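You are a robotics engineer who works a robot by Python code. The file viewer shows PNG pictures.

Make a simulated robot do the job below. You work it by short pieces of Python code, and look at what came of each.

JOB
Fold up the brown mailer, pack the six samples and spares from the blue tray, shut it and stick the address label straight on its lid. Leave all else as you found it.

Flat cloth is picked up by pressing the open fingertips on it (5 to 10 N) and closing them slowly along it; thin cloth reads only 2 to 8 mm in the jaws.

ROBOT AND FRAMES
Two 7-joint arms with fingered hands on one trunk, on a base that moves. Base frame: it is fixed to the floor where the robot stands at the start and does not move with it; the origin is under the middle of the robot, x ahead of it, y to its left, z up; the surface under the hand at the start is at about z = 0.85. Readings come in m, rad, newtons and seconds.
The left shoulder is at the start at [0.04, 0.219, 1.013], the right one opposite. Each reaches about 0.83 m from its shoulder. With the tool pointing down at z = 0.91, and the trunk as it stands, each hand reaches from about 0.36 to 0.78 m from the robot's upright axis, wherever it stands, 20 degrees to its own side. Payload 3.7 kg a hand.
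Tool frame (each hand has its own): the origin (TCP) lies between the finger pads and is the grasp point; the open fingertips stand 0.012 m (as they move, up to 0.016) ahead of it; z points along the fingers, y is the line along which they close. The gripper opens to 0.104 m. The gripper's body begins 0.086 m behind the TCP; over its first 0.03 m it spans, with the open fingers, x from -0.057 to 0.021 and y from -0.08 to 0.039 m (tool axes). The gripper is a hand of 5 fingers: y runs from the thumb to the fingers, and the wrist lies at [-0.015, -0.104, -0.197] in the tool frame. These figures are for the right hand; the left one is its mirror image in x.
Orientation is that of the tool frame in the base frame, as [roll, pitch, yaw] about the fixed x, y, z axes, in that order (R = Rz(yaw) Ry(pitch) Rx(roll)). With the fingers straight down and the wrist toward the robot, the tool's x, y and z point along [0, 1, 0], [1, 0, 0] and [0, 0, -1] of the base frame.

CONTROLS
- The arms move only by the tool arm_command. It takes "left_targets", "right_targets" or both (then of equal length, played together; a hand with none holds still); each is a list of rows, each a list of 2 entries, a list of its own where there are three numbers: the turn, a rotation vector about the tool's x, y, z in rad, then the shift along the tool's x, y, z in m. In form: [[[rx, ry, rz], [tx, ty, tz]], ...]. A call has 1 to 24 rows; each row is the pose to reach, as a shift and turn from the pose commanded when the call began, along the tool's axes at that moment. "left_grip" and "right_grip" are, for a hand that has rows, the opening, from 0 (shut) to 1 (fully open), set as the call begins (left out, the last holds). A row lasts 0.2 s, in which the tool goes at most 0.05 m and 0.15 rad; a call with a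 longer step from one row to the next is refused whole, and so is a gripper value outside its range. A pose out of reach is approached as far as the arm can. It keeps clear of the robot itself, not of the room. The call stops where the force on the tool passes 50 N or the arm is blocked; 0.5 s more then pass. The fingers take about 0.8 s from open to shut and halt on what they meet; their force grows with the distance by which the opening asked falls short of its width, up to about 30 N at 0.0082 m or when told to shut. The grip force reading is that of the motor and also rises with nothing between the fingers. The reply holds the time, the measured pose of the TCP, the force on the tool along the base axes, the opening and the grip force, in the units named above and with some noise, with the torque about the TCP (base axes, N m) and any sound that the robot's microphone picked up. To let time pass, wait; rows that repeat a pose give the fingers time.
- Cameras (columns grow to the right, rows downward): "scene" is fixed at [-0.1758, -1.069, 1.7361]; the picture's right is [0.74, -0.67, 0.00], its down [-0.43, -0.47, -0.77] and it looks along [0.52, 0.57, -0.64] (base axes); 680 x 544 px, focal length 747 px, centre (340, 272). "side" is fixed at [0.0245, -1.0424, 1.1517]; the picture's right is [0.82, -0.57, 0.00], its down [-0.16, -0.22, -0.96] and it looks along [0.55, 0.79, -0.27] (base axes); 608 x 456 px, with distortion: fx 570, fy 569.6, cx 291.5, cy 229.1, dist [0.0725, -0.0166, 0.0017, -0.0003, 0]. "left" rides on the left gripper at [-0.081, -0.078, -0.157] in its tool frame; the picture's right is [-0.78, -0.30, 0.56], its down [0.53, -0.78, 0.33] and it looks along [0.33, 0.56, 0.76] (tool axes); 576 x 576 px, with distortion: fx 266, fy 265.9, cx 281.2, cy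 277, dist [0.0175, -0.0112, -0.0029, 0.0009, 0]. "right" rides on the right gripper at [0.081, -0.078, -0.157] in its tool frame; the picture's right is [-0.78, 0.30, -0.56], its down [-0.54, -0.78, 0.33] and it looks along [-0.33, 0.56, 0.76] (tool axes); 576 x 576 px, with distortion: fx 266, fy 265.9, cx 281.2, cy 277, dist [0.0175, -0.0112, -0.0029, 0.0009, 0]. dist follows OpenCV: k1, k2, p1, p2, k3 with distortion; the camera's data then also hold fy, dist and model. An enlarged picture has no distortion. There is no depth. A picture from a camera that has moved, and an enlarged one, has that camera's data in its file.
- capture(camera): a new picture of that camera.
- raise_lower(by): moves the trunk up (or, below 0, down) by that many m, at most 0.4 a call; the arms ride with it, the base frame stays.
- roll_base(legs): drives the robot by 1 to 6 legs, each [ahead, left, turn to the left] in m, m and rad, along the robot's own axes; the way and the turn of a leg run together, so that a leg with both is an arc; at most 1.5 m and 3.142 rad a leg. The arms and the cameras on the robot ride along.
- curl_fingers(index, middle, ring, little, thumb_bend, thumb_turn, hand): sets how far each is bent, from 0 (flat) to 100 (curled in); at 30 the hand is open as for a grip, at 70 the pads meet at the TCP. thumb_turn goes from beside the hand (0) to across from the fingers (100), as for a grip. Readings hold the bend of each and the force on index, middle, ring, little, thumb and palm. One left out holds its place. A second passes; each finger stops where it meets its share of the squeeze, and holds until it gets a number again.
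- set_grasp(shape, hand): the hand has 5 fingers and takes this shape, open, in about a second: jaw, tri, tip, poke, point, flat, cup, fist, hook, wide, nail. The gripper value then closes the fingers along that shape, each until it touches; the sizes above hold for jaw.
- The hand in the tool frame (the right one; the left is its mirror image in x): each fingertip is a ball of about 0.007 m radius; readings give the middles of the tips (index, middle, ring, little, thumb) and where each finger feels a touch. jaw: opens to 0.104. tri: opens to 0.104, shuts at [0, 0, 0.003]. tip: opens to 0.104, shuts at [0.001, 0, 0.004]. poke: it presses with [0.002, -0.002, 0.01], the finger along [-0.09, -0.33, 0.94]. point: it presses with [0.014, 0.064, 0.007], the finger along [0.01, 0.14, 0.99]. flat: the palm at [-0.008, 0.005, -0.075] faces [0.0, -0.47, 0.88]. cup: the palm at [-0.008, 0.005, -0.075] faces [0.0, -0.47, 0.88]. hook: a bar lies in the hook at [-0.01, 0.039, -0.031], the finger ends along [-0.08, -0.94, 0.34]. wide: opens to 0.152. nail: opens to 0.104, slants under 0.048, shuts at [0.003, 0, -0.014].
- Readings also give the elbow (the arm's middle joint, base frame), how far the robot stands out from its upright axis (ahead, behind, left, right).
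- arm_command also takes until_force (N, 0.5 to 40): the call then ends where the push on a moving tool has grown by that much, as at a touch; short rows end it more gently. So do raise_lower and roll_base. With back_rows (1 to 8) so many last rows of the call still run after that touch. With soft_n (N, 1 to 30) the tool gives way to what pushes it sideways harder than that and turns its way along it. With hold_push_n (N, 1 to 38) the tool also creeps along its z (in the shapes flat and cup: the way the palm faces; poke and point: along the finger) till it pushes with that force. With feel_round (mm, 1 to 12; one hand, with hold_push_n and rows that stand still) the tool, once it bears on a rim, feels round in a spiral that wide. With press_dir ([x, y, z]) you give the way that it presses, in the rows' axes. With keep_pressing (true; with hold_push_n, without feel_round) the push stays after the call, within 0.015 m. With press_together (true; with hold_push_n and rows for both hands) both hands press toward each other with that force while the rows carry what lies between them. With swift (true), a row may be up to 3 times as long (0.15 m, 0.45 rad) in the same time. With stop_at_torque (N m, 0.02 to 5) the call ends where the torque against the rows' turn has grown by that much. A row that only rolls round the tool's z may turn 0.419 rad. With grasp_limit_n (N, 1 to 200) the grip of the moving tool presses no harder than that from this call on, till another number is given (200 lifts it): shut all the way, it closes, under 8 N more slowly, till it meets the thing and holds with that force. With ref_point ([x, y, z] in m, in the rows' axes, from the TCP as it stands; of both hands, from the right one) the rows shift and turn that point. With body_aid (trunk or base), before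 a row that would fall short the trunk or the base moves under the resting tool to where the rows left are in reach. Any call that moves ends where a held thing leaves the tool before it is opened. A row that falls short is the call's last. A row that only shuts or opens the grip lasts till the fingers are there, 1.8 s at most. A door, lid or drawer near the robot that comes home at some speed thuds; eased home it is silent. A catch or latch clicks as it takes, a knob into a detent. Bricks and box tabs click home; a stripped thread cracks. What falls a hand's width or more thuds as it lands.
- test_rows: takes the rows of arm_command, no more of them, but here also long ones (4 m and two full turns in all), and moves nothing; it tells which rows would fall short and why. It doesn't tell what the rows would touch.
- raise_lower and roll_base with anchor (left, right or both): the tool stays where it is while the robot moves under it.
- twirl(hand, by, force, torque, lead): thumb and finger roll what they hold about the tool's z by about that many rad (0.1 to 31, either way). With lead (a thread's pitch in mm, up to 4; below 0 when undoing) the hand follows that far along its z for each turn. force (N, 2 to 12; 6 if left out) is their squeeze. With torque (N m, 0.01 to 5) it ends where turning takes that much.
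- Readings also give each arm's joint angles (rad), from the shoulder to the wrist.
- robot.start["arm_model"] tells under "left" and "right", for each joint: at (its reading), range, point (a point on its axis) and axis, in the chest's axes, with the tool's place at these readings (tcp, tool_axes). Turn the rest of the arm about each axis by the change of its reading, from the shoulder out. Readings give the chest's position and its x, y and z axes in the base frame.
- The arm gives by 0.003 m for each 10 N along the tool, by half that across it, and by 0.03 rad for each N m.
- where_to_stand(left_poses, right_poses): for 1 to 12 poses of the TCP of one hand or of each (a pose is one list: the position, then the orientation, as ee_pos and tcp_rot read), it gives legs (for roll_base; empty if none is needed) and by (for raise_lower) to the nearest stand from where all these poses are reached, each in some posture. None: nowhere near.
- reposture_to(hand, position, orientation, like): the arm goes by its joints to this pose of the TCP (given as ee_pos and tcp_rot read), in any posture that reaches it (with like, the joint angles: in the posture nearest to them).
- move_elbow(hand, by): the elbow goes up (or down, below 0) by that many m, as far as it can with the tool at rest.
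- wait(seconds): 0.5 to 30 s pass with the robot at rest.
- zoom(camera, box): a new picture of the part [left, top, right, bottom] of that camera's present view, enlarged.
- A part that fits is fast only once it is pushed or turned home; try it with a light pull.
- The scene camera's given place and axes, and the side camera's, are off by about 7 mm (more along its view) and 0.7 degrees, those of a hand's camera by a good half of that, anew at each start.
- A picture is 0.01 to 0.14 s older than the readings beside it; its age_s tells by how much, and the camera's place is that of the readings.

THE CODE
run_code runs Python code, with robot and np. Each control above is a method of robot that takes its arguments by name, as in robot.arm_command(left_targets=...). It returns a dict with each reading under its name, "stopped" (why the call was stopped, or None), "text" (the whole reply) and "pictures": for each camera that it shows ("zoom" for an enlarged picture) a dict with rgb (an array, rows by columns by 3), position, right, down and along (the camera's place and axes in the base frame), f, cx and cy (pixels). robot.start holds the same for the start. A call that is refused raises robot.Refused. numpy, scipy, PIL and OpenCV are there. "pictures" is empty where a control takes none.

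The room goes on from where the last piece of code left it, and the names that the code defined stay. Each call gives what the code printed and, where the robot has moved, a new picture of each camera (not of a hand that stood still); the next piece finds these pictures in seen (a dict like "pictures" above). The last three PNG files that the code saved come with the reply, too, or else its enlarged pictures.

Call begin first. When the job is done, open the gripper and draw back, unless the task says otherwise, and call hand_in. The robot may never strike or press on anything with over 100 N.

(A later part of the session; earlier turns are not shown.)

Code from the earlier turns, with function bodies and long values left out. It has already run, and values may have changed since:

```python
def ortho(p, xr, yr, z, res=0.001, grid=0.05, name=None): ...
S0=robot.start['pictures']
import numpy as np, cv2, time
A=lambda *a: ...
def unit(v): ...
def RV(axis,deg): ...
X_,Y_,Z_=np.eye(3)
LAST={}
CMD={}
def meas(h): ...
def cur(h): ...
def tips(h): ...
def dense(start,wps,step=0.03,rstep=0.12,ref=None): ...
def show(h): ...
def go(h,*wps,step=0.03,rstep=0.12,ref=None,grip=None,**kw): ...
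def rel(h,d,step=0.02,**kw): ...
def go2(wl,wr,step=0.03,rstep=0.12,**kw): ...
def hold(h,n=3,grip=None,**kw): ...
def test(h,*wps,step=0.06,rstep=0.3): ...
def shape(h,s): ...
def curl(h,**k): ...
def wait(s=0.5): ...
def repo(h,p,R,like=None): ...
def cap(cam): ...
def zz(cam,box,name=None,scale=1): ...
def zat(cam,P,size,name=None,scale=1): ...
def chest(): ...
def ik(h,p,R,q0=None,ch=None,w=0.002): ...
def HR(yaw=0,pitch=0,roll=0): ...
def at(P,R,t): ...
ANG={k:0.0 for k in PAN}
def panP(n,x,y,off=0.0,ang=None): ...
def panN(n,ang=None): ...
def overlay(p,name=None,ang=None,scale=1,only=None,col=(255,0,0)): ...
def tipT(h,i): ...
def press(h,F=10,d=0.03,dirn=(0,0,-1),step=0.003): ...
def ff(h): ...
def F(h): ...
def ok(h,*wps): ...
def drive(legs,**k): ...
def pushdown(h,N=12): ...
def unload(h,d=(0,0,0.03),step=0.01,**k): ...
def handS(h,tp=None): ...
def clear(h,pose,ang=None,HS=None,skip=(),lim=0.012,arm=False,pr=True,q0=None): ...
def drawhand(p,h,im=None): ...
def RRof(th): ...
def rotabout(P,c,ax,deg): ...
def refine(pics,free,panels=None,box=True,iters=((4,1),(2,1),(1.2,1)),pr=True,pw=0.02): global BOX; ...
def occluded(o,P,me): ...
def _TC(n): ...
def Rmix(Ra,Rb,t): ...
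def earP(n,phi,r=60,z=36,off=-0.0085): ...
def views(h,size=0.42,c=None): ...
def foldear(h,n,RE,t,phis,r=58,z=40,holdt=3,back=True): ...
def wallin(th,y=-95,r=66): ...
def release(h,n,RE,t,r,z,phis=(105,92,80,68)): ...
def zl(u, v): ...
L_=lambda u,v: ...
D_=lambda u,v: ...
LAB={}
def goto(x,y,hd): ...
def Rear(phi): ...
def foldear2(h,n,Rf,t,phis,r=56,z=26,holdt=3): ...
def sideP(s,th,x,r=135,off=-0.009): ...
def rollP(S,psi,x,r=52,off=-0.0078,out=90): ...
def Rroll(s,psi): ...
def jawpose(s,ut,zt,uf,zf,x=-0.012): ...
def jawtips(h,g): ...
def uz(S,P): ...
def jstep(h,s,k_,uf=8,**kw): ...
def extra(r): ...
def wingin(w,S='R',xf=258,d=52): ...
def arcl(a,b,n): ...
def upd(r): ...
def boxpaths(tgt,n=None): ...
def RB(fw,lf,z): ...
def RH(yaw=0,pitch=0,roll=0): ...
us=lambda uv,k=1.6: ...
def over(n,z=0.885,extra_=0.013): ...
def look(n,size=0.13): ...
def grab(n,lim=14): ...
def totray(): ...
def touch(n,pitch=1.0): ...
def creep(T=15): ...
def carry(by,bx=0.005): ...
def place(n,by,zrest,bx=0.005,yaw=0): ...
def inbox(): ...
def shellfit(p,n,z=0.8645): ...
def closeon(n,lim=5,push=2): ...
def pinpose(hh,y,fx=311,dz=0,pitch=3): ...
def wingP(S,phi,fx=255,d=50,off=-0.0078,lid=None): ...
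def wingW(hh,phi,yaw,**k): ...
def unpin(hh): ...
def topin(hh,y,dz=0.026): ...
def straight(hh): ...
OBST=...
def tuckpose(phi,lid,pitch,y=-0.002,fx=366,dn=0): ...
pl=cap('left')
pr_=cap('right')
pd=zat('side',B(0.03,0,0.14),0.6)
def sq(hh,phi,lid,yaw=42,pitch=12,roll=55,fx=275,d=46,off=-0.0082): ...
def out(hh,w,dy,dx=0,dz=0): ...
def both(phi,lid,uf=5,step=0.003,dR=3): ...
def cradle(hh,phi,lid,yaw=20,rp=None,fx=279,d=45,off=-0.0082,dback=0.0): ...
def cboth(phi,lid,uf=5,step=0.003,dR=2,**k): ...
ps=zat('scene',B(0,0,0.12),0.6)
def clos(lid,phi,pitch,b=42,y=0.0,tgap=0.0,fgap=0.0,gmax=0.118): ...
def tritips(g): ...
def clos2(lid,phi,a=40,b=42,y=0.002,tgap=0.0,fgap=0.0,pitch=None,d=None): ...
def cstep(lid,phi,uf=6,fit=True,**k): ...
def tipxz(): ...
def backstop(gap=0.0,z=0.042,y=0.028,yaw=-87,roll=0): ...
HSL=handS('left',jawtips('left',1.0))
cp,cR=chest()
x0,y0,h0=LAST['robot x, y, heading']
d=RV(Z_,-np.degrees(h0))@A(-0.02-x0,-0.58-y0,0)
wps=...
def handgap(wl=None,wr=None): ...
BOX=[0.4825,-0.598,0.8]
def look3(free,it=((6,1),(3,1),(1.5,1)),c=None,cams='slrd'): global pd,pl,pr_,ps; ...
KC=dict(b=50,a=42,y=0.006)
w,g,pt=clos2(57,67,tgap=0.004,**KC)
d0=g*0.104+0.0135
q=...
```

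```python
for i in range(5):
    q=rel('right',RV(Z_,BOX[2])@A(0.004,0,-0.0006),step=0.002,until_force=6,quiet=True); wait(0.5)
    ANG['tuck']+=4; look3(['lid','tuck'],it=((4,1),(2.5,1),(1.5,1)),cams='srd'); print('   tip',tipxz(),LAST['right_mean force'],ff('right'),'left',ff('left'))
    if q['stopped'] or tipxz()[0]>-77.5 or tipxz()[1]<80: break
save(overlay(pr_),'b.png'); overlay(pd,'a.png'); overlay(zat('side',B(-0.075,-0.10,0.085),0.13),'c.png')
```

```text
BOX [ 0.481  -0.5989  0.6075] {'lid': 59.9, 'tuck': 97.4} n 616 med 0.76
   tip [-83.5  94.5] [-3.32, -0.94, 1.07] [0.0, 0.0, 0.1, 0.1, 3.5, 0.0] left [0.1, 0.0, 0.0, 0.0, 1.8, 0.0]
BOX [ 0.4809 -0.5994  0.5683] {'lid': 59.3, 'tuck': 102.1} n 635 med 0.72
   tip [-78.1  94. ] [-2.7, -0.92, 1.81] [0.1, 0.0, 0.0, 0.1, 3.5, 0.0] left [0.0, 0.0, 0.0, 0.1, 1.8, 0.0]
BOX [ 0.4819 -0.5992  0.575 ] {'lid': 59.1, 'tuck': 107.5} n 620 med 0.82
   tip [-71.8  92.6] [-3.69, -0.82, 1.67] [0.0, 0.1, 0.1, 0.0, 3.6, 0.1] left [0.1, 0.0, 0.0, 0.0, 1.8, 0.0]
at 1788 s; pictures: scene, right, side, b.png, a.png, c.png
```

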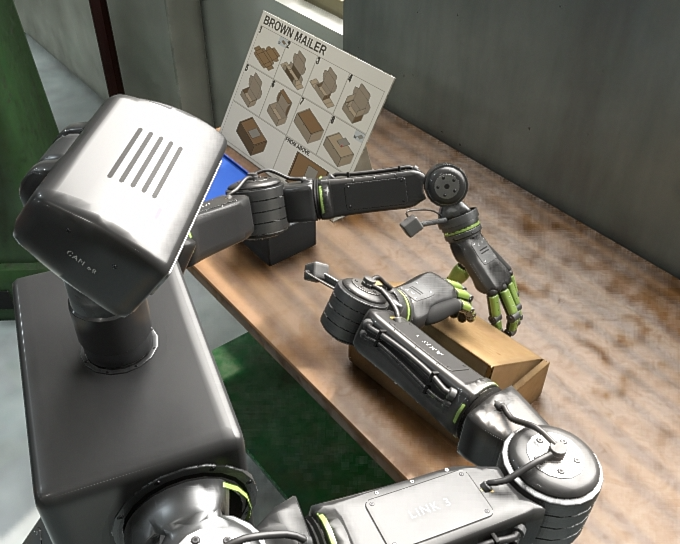

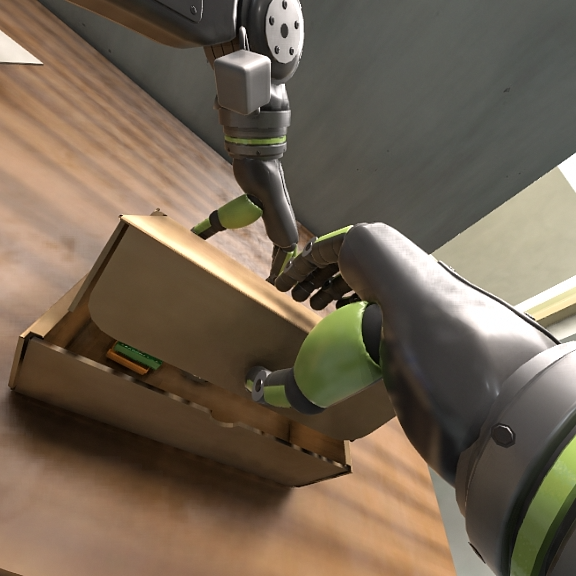

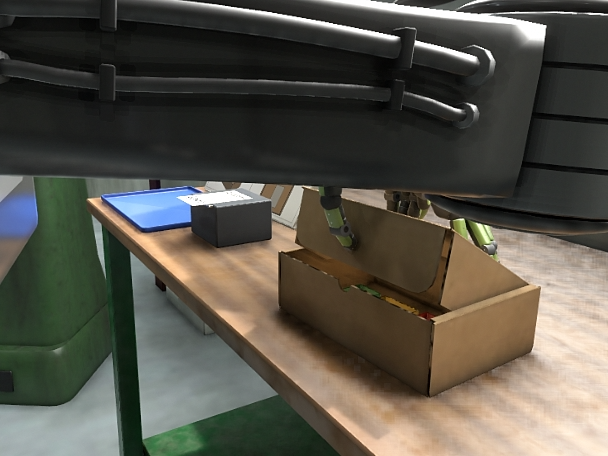

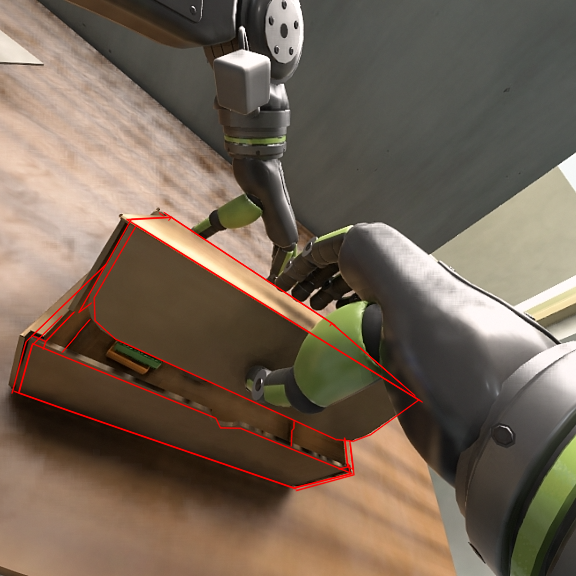

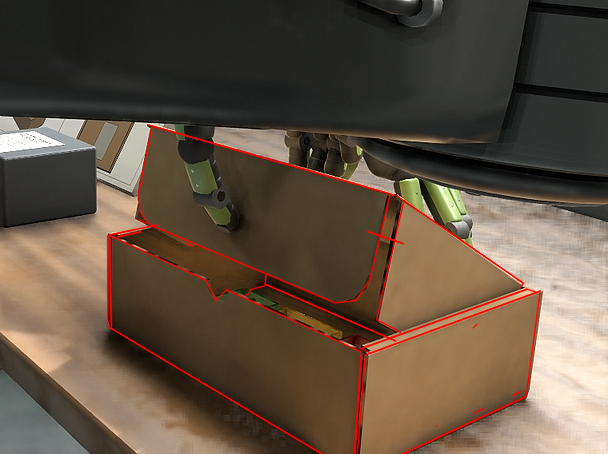

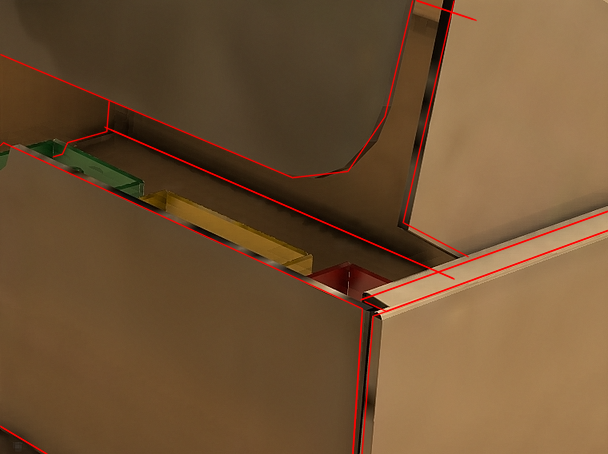

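```python
axB=RV(Z_,BOX[2])@Y_; H=panP('lid',158.5,0); T=tips('right'); nl=panN('lid')
gap=[-(t-H)@nl-0.0078 for t in T[:3]]; print('finger gaps',np.round(gap,4),'thumb',toB(T[4]))
p,R=cur('right'); dpt=np.degrees((min(gap)+0.0005)/ (np.linalg.norm(T[1]-T[4])*0.7)); print(dpt)
def swing(da,f):
    R1=RV(axB,dpt*f)@R; p1=rotabout(p,T[4],axB,dpt*f)
    return (rotabout(p1,H,axB,-da)+RV(Z_,BOX[2])@A(-0.002*min(1,da/6),0,0),RV(axB,-da)@R1)
q=go('right',swing(1,1),swing(4,1),swing(8,1),swing(11,1),step=0.002,rstep=0.02,until_force=5); wait(0.5); print(LAST['right_mean force'],ff('right'),toB(tips('right'))[4])
ANG.update(lid=69,tuck=104); look3(['lid','tuck'],it=((6,1),(4,1),(2.5,1),(1.5,1)),cams='srd'); print('   tip',tipxz())
save(overlay(pr_),'b.png'); overlay(pd,'a.png'); zat('side',B(-0.075,-0.06,0.08),0.2,'c.png')
```

```text
finger gaps [0.0059 0.0073 0.0087] thumb [-0.071   0.0065  0.1196]
6.95080500904357
[-2.33, -0.27, 1.22] [0.1, 0.0, 0.0, 0.1, 2.3, 0.0] [-0.0787  0.0057  0.0901]
BOX [ 0.4812 -0.598   0.6762] {'lid': 69.4, 'tuck': 106.6} n 694 med 0.75
   tip [-72.8  65. ]
at 1797 s; pictures: scene, right, side, b.png, a.png, c.png
```

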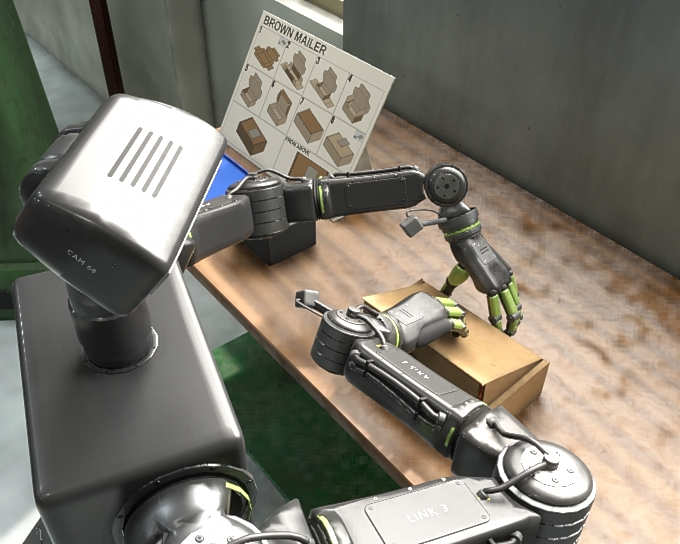

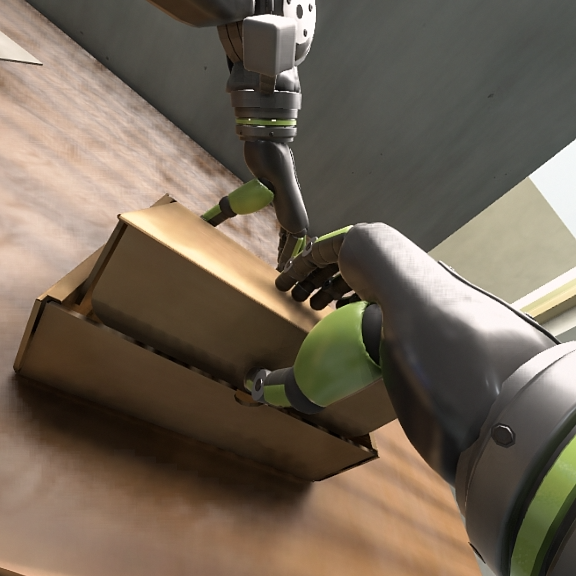

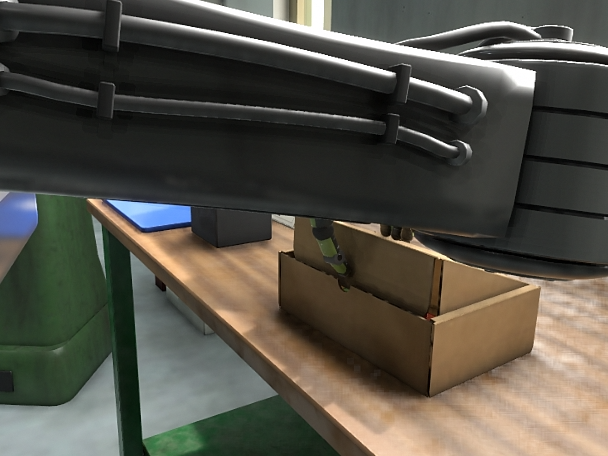

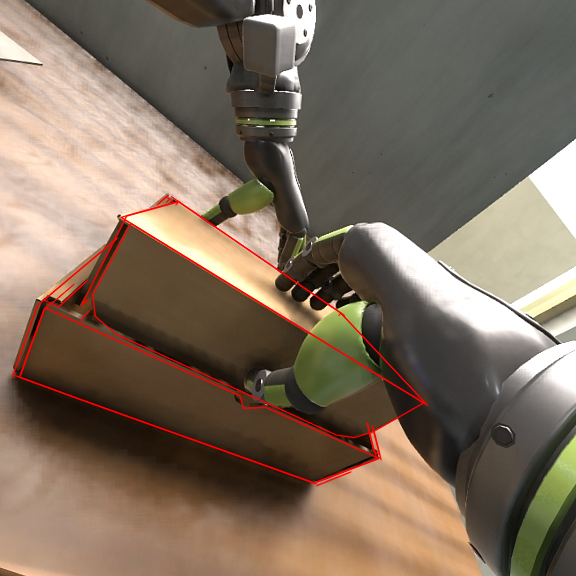

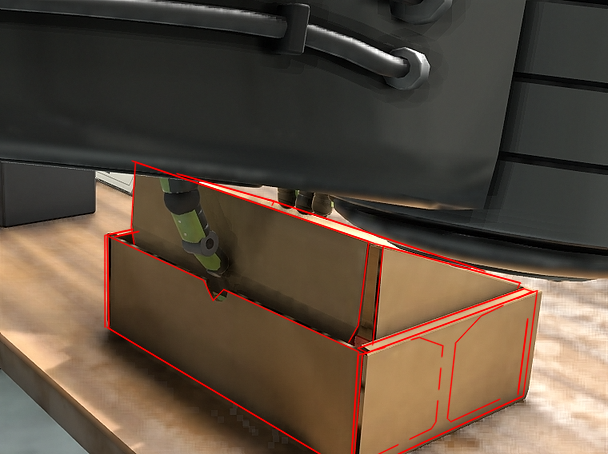

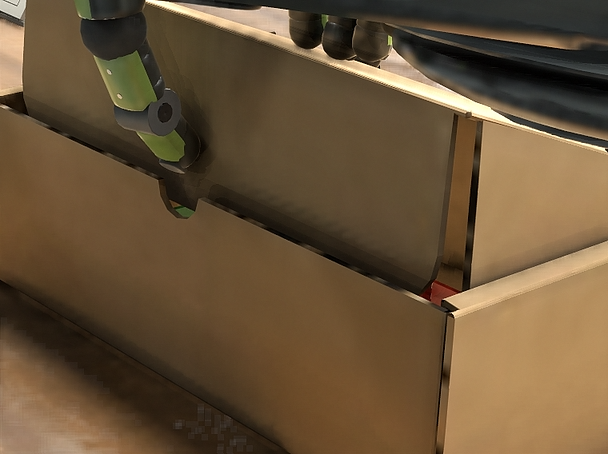

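```python
T=tips('right'); rdir=unit(panP('lid',300,0)-panP('lid',158.5,0)); a_now=158-(T[0]-panP('lid',158.5,0))@rdir*1000; R=cur('right')[1]
pt_now=np.degrees(np.arctan2(*(RV(Z_,-BOX[2])@R[:,1])[[2,0]])); print(a_now,pt_now,LAST['right_finger_gap'])
K2=dict(a=a_now,y=0.006)
for d in (0.080,0.090):
    q=go('right',clos2(70,102,pitch=pt_now-2,d=d,**K2)[0],grip=(d-0.0135)/0.104,step=0.003,until_force=6,quiet=True); print(F('right'),ff('right'))
for lid,pt in ((74,22),(78,20),(82,18),(86,16),(89,15)):
    q=go('right',clos2(lid,100,pitch=pt,d=0.09,**K2)[0],step=0.003,rstep=0.03,until_force=7,quiet=True); wait(0.5); print(lid,LAST['right_mean force'],ff('right'),q['stopped'] or '')
    if q['stopped']: break
ANG.update(lid=lid-1,tuck=91); look3(['lid'],it=((5,1),(2.5,1),(1.5,1)),cams='srd')
save(overlay(pr_),'b.png'); overlay(pd,'a.png'); zat('side',B(-0.075,-0.06,0.07),0.2,'c.png')
```

```text
57.12706894019529 25.51170368231454 0.0588
[ 0.6 -0.1  0.9] [0.7, 0.5, 0.0, 0.1, 0.0, 0.0]
[0.9 0.3 0.7] [0.6, 0.5, 0.0, 0.1, 0.1, 0.1]
74 [1.92, -0.17, 2.53] [1.5, 1.4, 0.0, 0.0, 0.0, 0.0] 
78 [0.86, -0.56, 2.38] [0.7, 1.9, 0.0, 0.0, 0.0, 0.0] 
82 [0.2, -0.01, 2.15] [0.1, 2.4, 0.1, 0.0, 0.1, 0.0] 
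86 [0.46, 0.59, 4.09] [0.3, 4.1, 0.0, 0.0, 0.1, 0.1] 
89 [0.94, -0.54, 2.75] [0.0, 2.6, 0.1, 0.0, 0.1, 0.0] 
BOX [ 0.4798 -0.5988  1.0608] {'lid': 88.7} n 640 med 0.74
at 1808 s; pictures: scene, right, left, side, b.png, a.png, c.png
```

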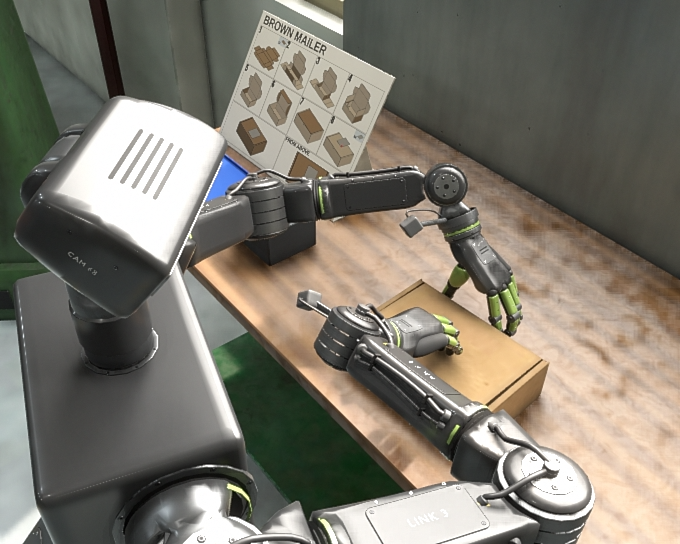

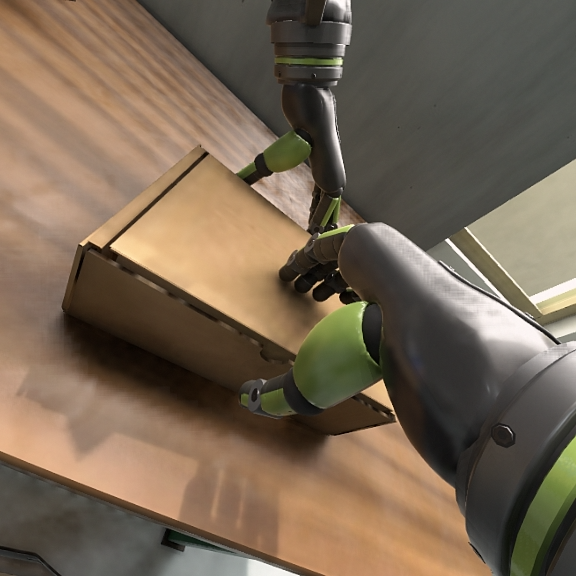

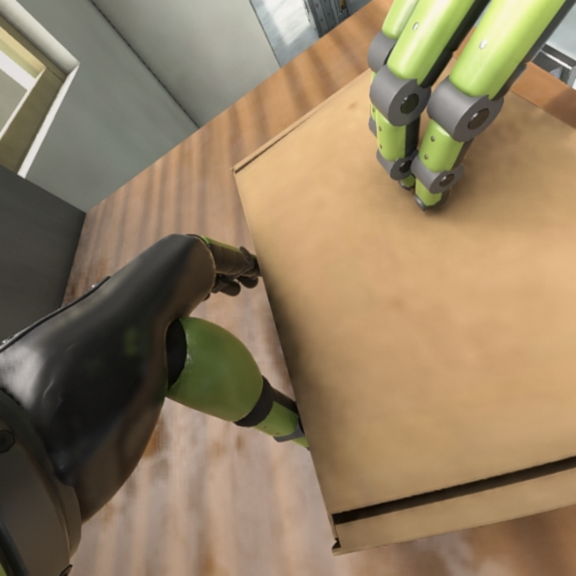

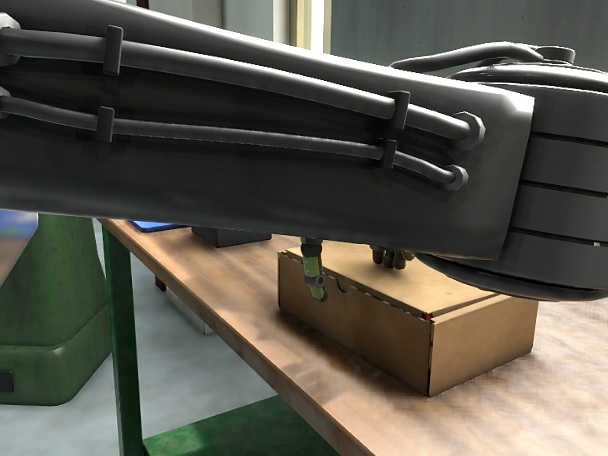

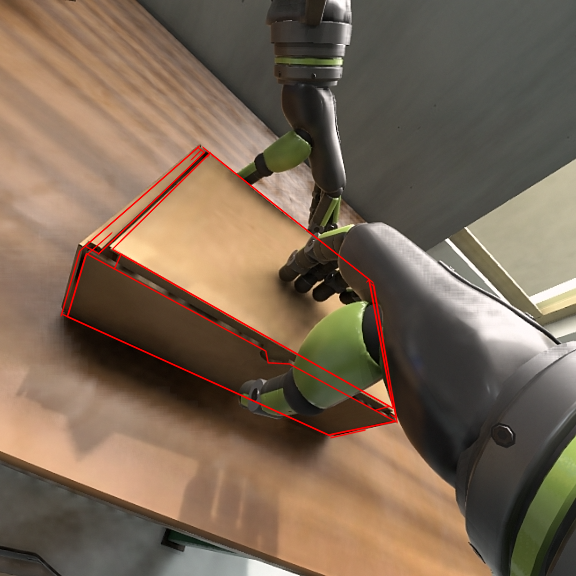

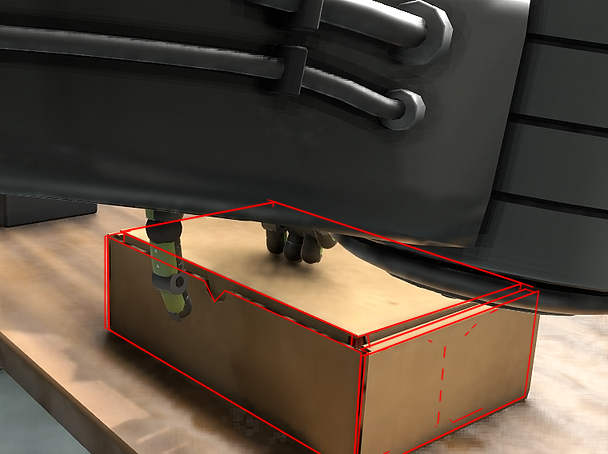

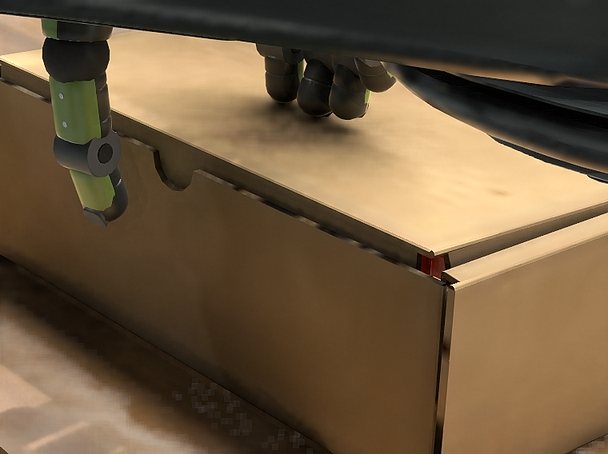

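```python
print(LAST['right_elbow'])
for i in range(8):
    q=rel('right',(0,0,-0.001),step=0.001,until_force=5,quiet=True); wait(0.5)
    print(toB(tips('right')[1])[2].round(4),LAST['right_mean force'],ff('right'))
    if q['stopped'] or LAST['right_mean force'][2]>7.5: break
ANG.update(lid=91); look3(['lid'],it=((3,1),(1.5,1)),cams='srd')
for i in range(3): wait(10); print(LAST['right_mean force'],ff('right'))
save(overlay(pr_),'b.png'); zat('side',B(-0.075,-0.06,0.07),0.2,'c.png')
```

```text
[0.2379, -0.9023, 1.1068]
0.0883 [0.45, 0.66, 2.88] [0.1, 2.6, 0.0, 0.0, 0.1, 0.0]
0.0873 [-0.48, -0.33, 4.0] [0.1, 3.7, 0.0, 0.0, 0.0, 0.0]
0.0872 [0.07, -0.7, 3.45] [0.0, 3.1, 0.0, 0.0, 0.0, 0.0]
0.085 [-0.05, -0.63, 2.92] [0.0, 2.9, 0.1, 0.1, 0.0, 0.0]
0.0832 [-0.25, -0.57, 3.36] [0.0, 3.3, 0.0, 0.1, 0.1, 0.1]
0.0824 [-0.05, 0.92, 2.07] [0.0, 1.7, 0.1, 0.0, 0.0, 0.1]
0.0822 [-0.31, -0.02, 2.73] [0.1, 3.2, 0.0, 0.1, 0.0, 0.0]
0.082 [-0.39, -0.85, 4.71] [0.0, 5.2, 0.0, 0.1, 0.1, 0.1]
BOX [ 0.4799 -0.5989  0.947 ] {'lid': 92.6} n 626 med 0.69
[-0.45, -0.95, 4.77] [0.0, 4.6, 0.0, 0.0, 0.1, 0.0]
[-0.46, -0.89, 4.72] [0.0, 4.8, 0.0, 0.1, 0.1, 0.0]
[-0.36, -0.86, 4.73] [0.1, 4.8, 0.0, 0.0, 0.1, 0.1]
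at 1847 s; pictures: scene, right, side, b.png, c.png
```

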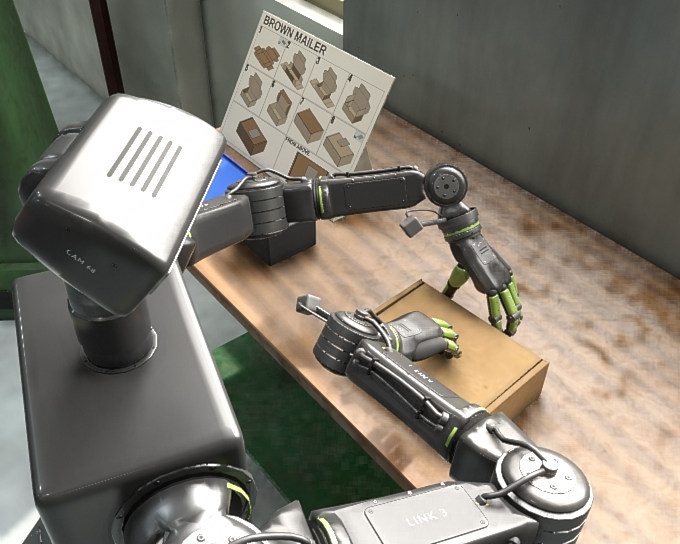

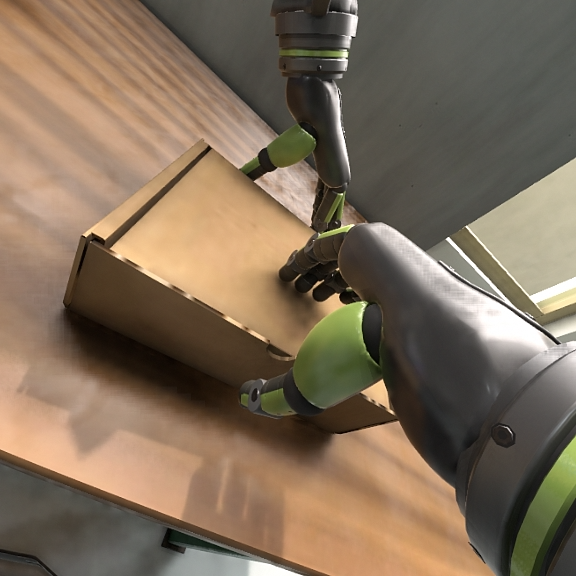

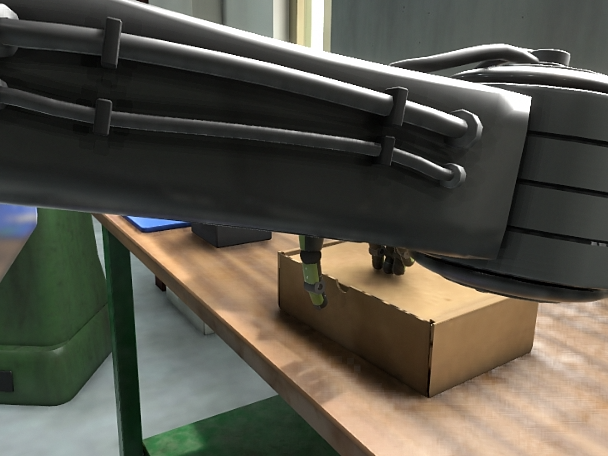

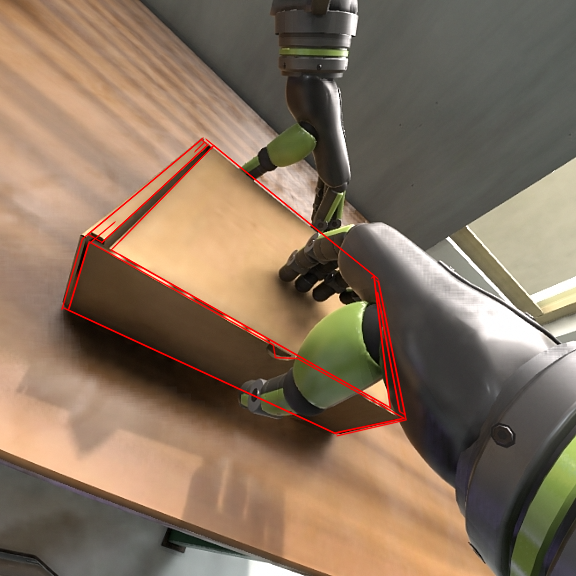

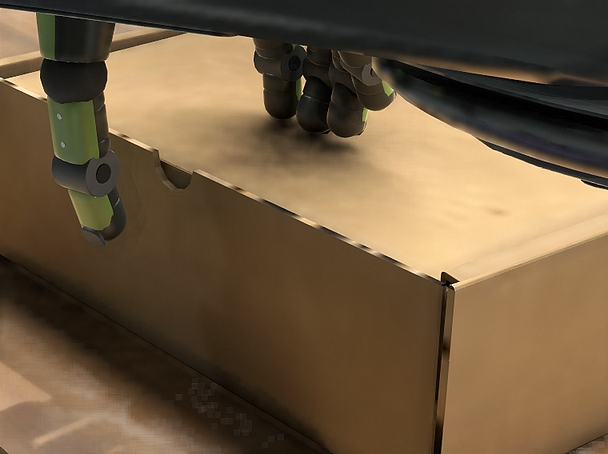

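```python
q=rel('right',(0,0,0.02),step=0.003); rel('right',(0,0,0.05),step=0.015)
q=go('left',backstop(0.014,0.045,roll=-6),step=0.004); q=go('left',backstop(0.014,0.125,roll=-6),step=0.015,until_force=4)
go2([(B(0.06,0.2,0.17),BR(-75,5)),(B(-0.02,0.21,0.14),BR(-62,20))],[(B(-0.05,-0.08,0.17),BR(20,10)),(B(-0.06,-0.20,0.15),BR(50,15))],step=0.025,rstep=0.1)
LH=[]
for i in range(4):
    look3(['lid'],it=((4,1),(2.5,1),(1.5,1))); LH.append((LAST['t'],round(ANG['lid'],2)))
    if i<3: wait(20)
print(LH)
save(np.hstack([zat('left',B(0,0,0.06),0.3)['rgb'],zat('right',B(0,0,0.06),0.3)['rgb']]),'b.png'); zat('scene',B(0,0,0.06),0.35,'a.png')
```

```text
BOX [ 0.4809 -0.5978  0.6843] {'lid': 93.0} n 967 med 0.86
BOX [ 0.4803 -0.5979  0.6886] {'lid': 93.4} n 908 med 1.03
BOX [ 0.4802 -0.5981  0.7029] {'lid': 93.3} n 917 med 1.08
BOX [ 0.4801 -0.5981  0.6961] {'lid': 93.3} n 910 med 1.09
[(1858.1, 93.05), (1878.1, 93.38), (1898.1, 93.32), (1918.1, 93.26)]
at 1918 s; pictures: scene, right, left, side, b.png, a.png
```

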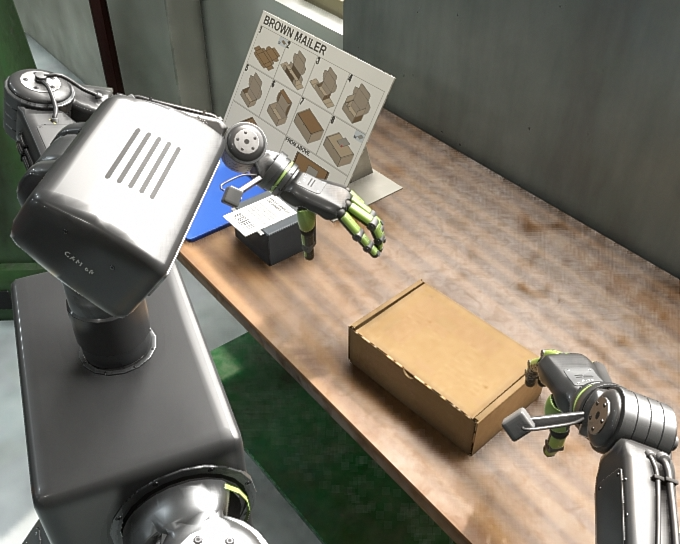

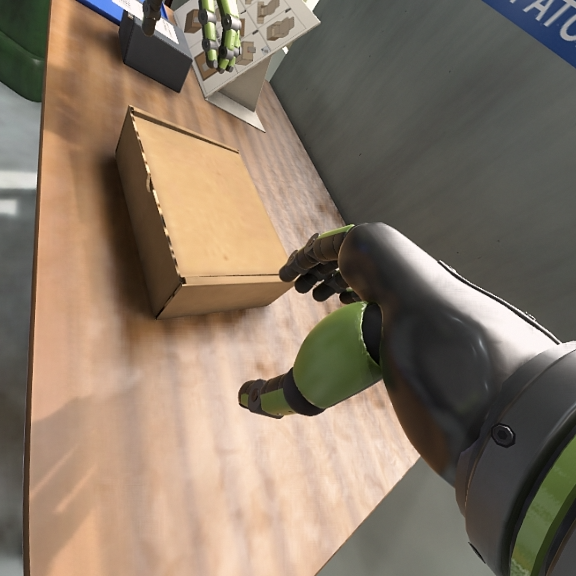

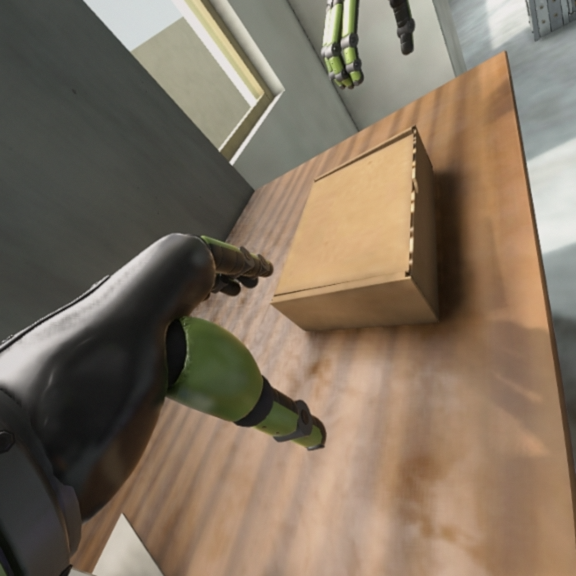

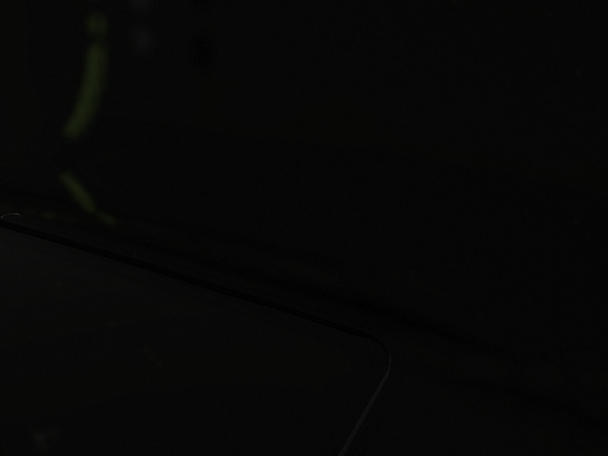

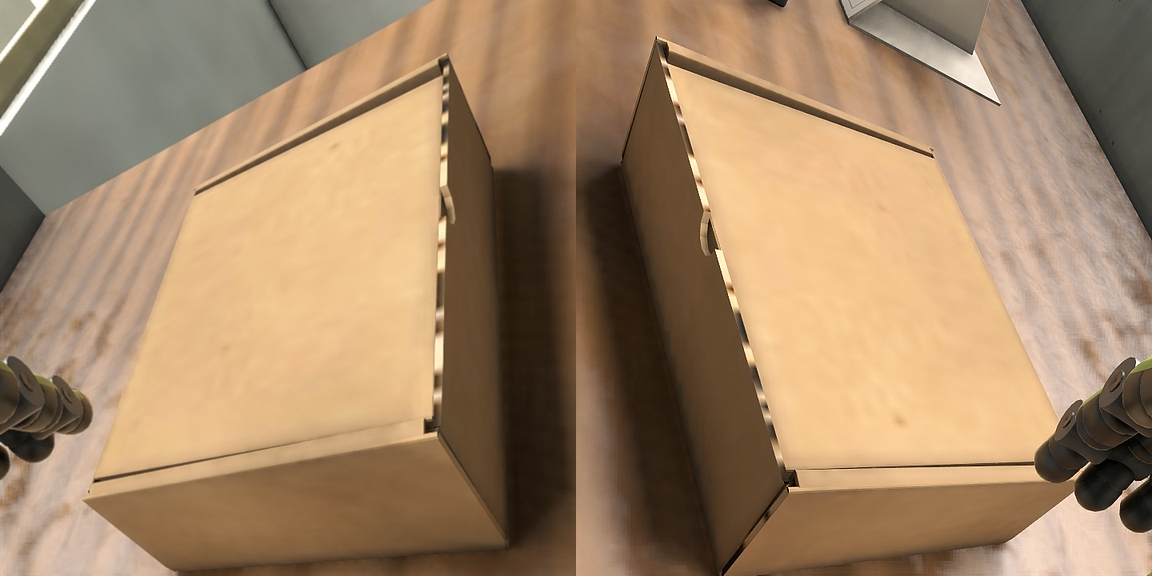

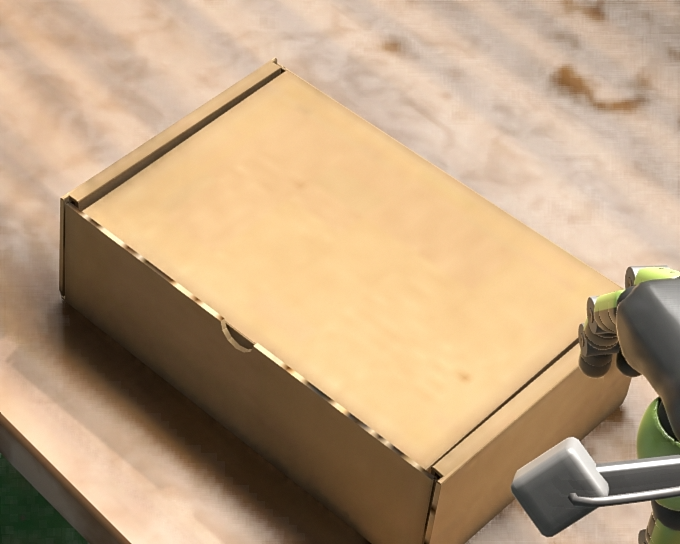

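```python
import inspect, datetime
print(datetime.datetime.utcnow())
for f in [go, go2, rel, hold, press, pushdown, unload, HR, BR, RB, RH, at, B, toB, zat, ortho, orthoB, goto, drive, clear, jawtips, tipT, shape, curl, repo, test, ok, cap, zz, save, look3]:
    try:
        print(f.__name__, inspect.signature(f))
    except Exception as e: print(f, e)
print(LAB, BOX, ANG)
print(OBST)
show()
```

```text
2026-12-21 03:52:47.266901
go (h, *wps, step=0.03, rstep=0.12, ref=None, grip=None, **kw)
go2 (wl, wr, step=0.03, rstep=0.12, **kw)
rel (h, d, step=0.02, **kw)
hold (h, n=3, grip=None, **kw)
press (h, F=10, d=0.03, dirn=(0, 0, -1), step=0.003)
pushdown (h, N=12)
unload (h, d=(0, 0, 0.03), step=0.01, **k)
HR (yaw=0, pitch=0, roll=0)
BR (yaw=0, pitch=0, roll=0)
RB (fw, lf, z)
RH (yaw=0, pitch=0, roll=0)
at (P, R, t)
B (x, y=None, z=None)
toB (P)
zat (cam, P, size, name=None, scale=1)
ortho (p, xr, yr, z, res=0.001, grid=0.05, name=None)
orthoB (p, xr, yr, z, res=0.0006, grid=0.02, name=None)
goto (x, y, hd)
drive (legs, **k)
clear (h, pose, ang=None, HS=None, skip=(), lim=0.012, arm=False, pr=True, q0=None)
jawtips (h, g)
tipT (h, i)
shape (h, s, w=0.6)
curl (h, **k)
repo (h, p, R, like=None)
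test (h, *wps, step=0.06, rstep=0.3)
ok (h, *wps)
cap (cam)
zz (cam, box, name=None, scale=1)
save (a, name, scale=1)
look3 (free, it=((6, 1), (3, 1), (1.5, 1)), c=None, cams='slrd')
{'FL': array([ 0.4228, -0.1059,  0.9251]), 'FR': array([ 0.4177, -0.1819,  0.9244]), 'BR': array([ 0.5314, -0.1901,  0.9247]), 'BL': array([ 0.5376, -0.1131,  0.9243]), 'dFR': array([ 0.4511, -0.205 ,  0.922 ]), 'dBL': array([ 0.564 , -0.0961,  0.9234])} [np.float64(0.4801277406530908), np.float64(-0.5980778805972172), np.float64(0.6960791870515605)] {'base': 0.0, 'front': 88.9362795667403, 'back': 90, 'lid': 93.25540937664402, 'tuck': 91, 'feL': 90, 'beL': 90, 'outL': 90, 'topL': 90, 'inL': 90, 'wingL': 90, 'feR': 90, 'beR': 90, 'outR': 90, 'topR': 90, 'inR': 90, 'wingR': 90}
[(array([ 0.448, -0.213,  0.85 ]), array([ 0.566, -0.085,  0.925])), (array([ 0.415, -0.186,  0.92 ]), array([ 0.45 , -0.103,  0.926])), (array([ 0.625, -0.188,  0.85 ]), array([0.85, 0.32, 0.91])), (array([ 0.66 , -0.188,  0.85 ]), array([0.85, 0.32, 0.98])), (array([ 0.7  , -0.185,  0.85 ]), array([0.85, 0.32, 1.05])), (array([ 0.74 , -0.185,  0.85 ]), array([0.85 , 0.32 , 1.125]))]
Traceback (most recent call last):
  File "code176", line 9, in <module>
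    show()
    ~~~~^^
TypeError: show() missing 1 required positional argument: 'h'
at 1918 s; pictures: none, as the robot has not moved
```

```python
for h in 'lr':
    try: show(h)
    except Exception as e:
        show({'l':'left','r':'right'}[h])
ps=cap('scene'); 
save(ps['rgb'],'scene_now.png',1.5)
print(S0.keys() if isinstance(S0,dict) else type(S0))
p1=zat('scene',np.array([0.49,-0.15,0.92]),0.2,'disp.png')
p2=zat('scene',np.array([0.70,0.06,0.98]),0.5,'card.png')
```

```text
left p [ 0.4579 -0.3875  0.9903] rpy [160.1  -0.3  28.6] F [-0.1, 0.0, 0.7] gap 0.1033 ff [0.0, 0.0, 0.0, 0.1, 0.0, 0.1] q [ 0.79  1.87 -1.04  2.13  2.47 -0.45 -1.02]
right p [ 0.4232 -0.8003  0.999 ] rpy [165.3  -0.1 141. ] F [0.0, -0.4, -0.5] gap 0.0759 ff [0.0, 0.0, 0.0, 0.0, 0.1, 0.1] q [ 1.41  0.8  -1.36  1.78  1.78 -0.82 -0.39]
dict_keys(['scene', 'right', 'left', 'side'])
at 1918 s; pictures: scene_now.png, disp.png, card.png
```

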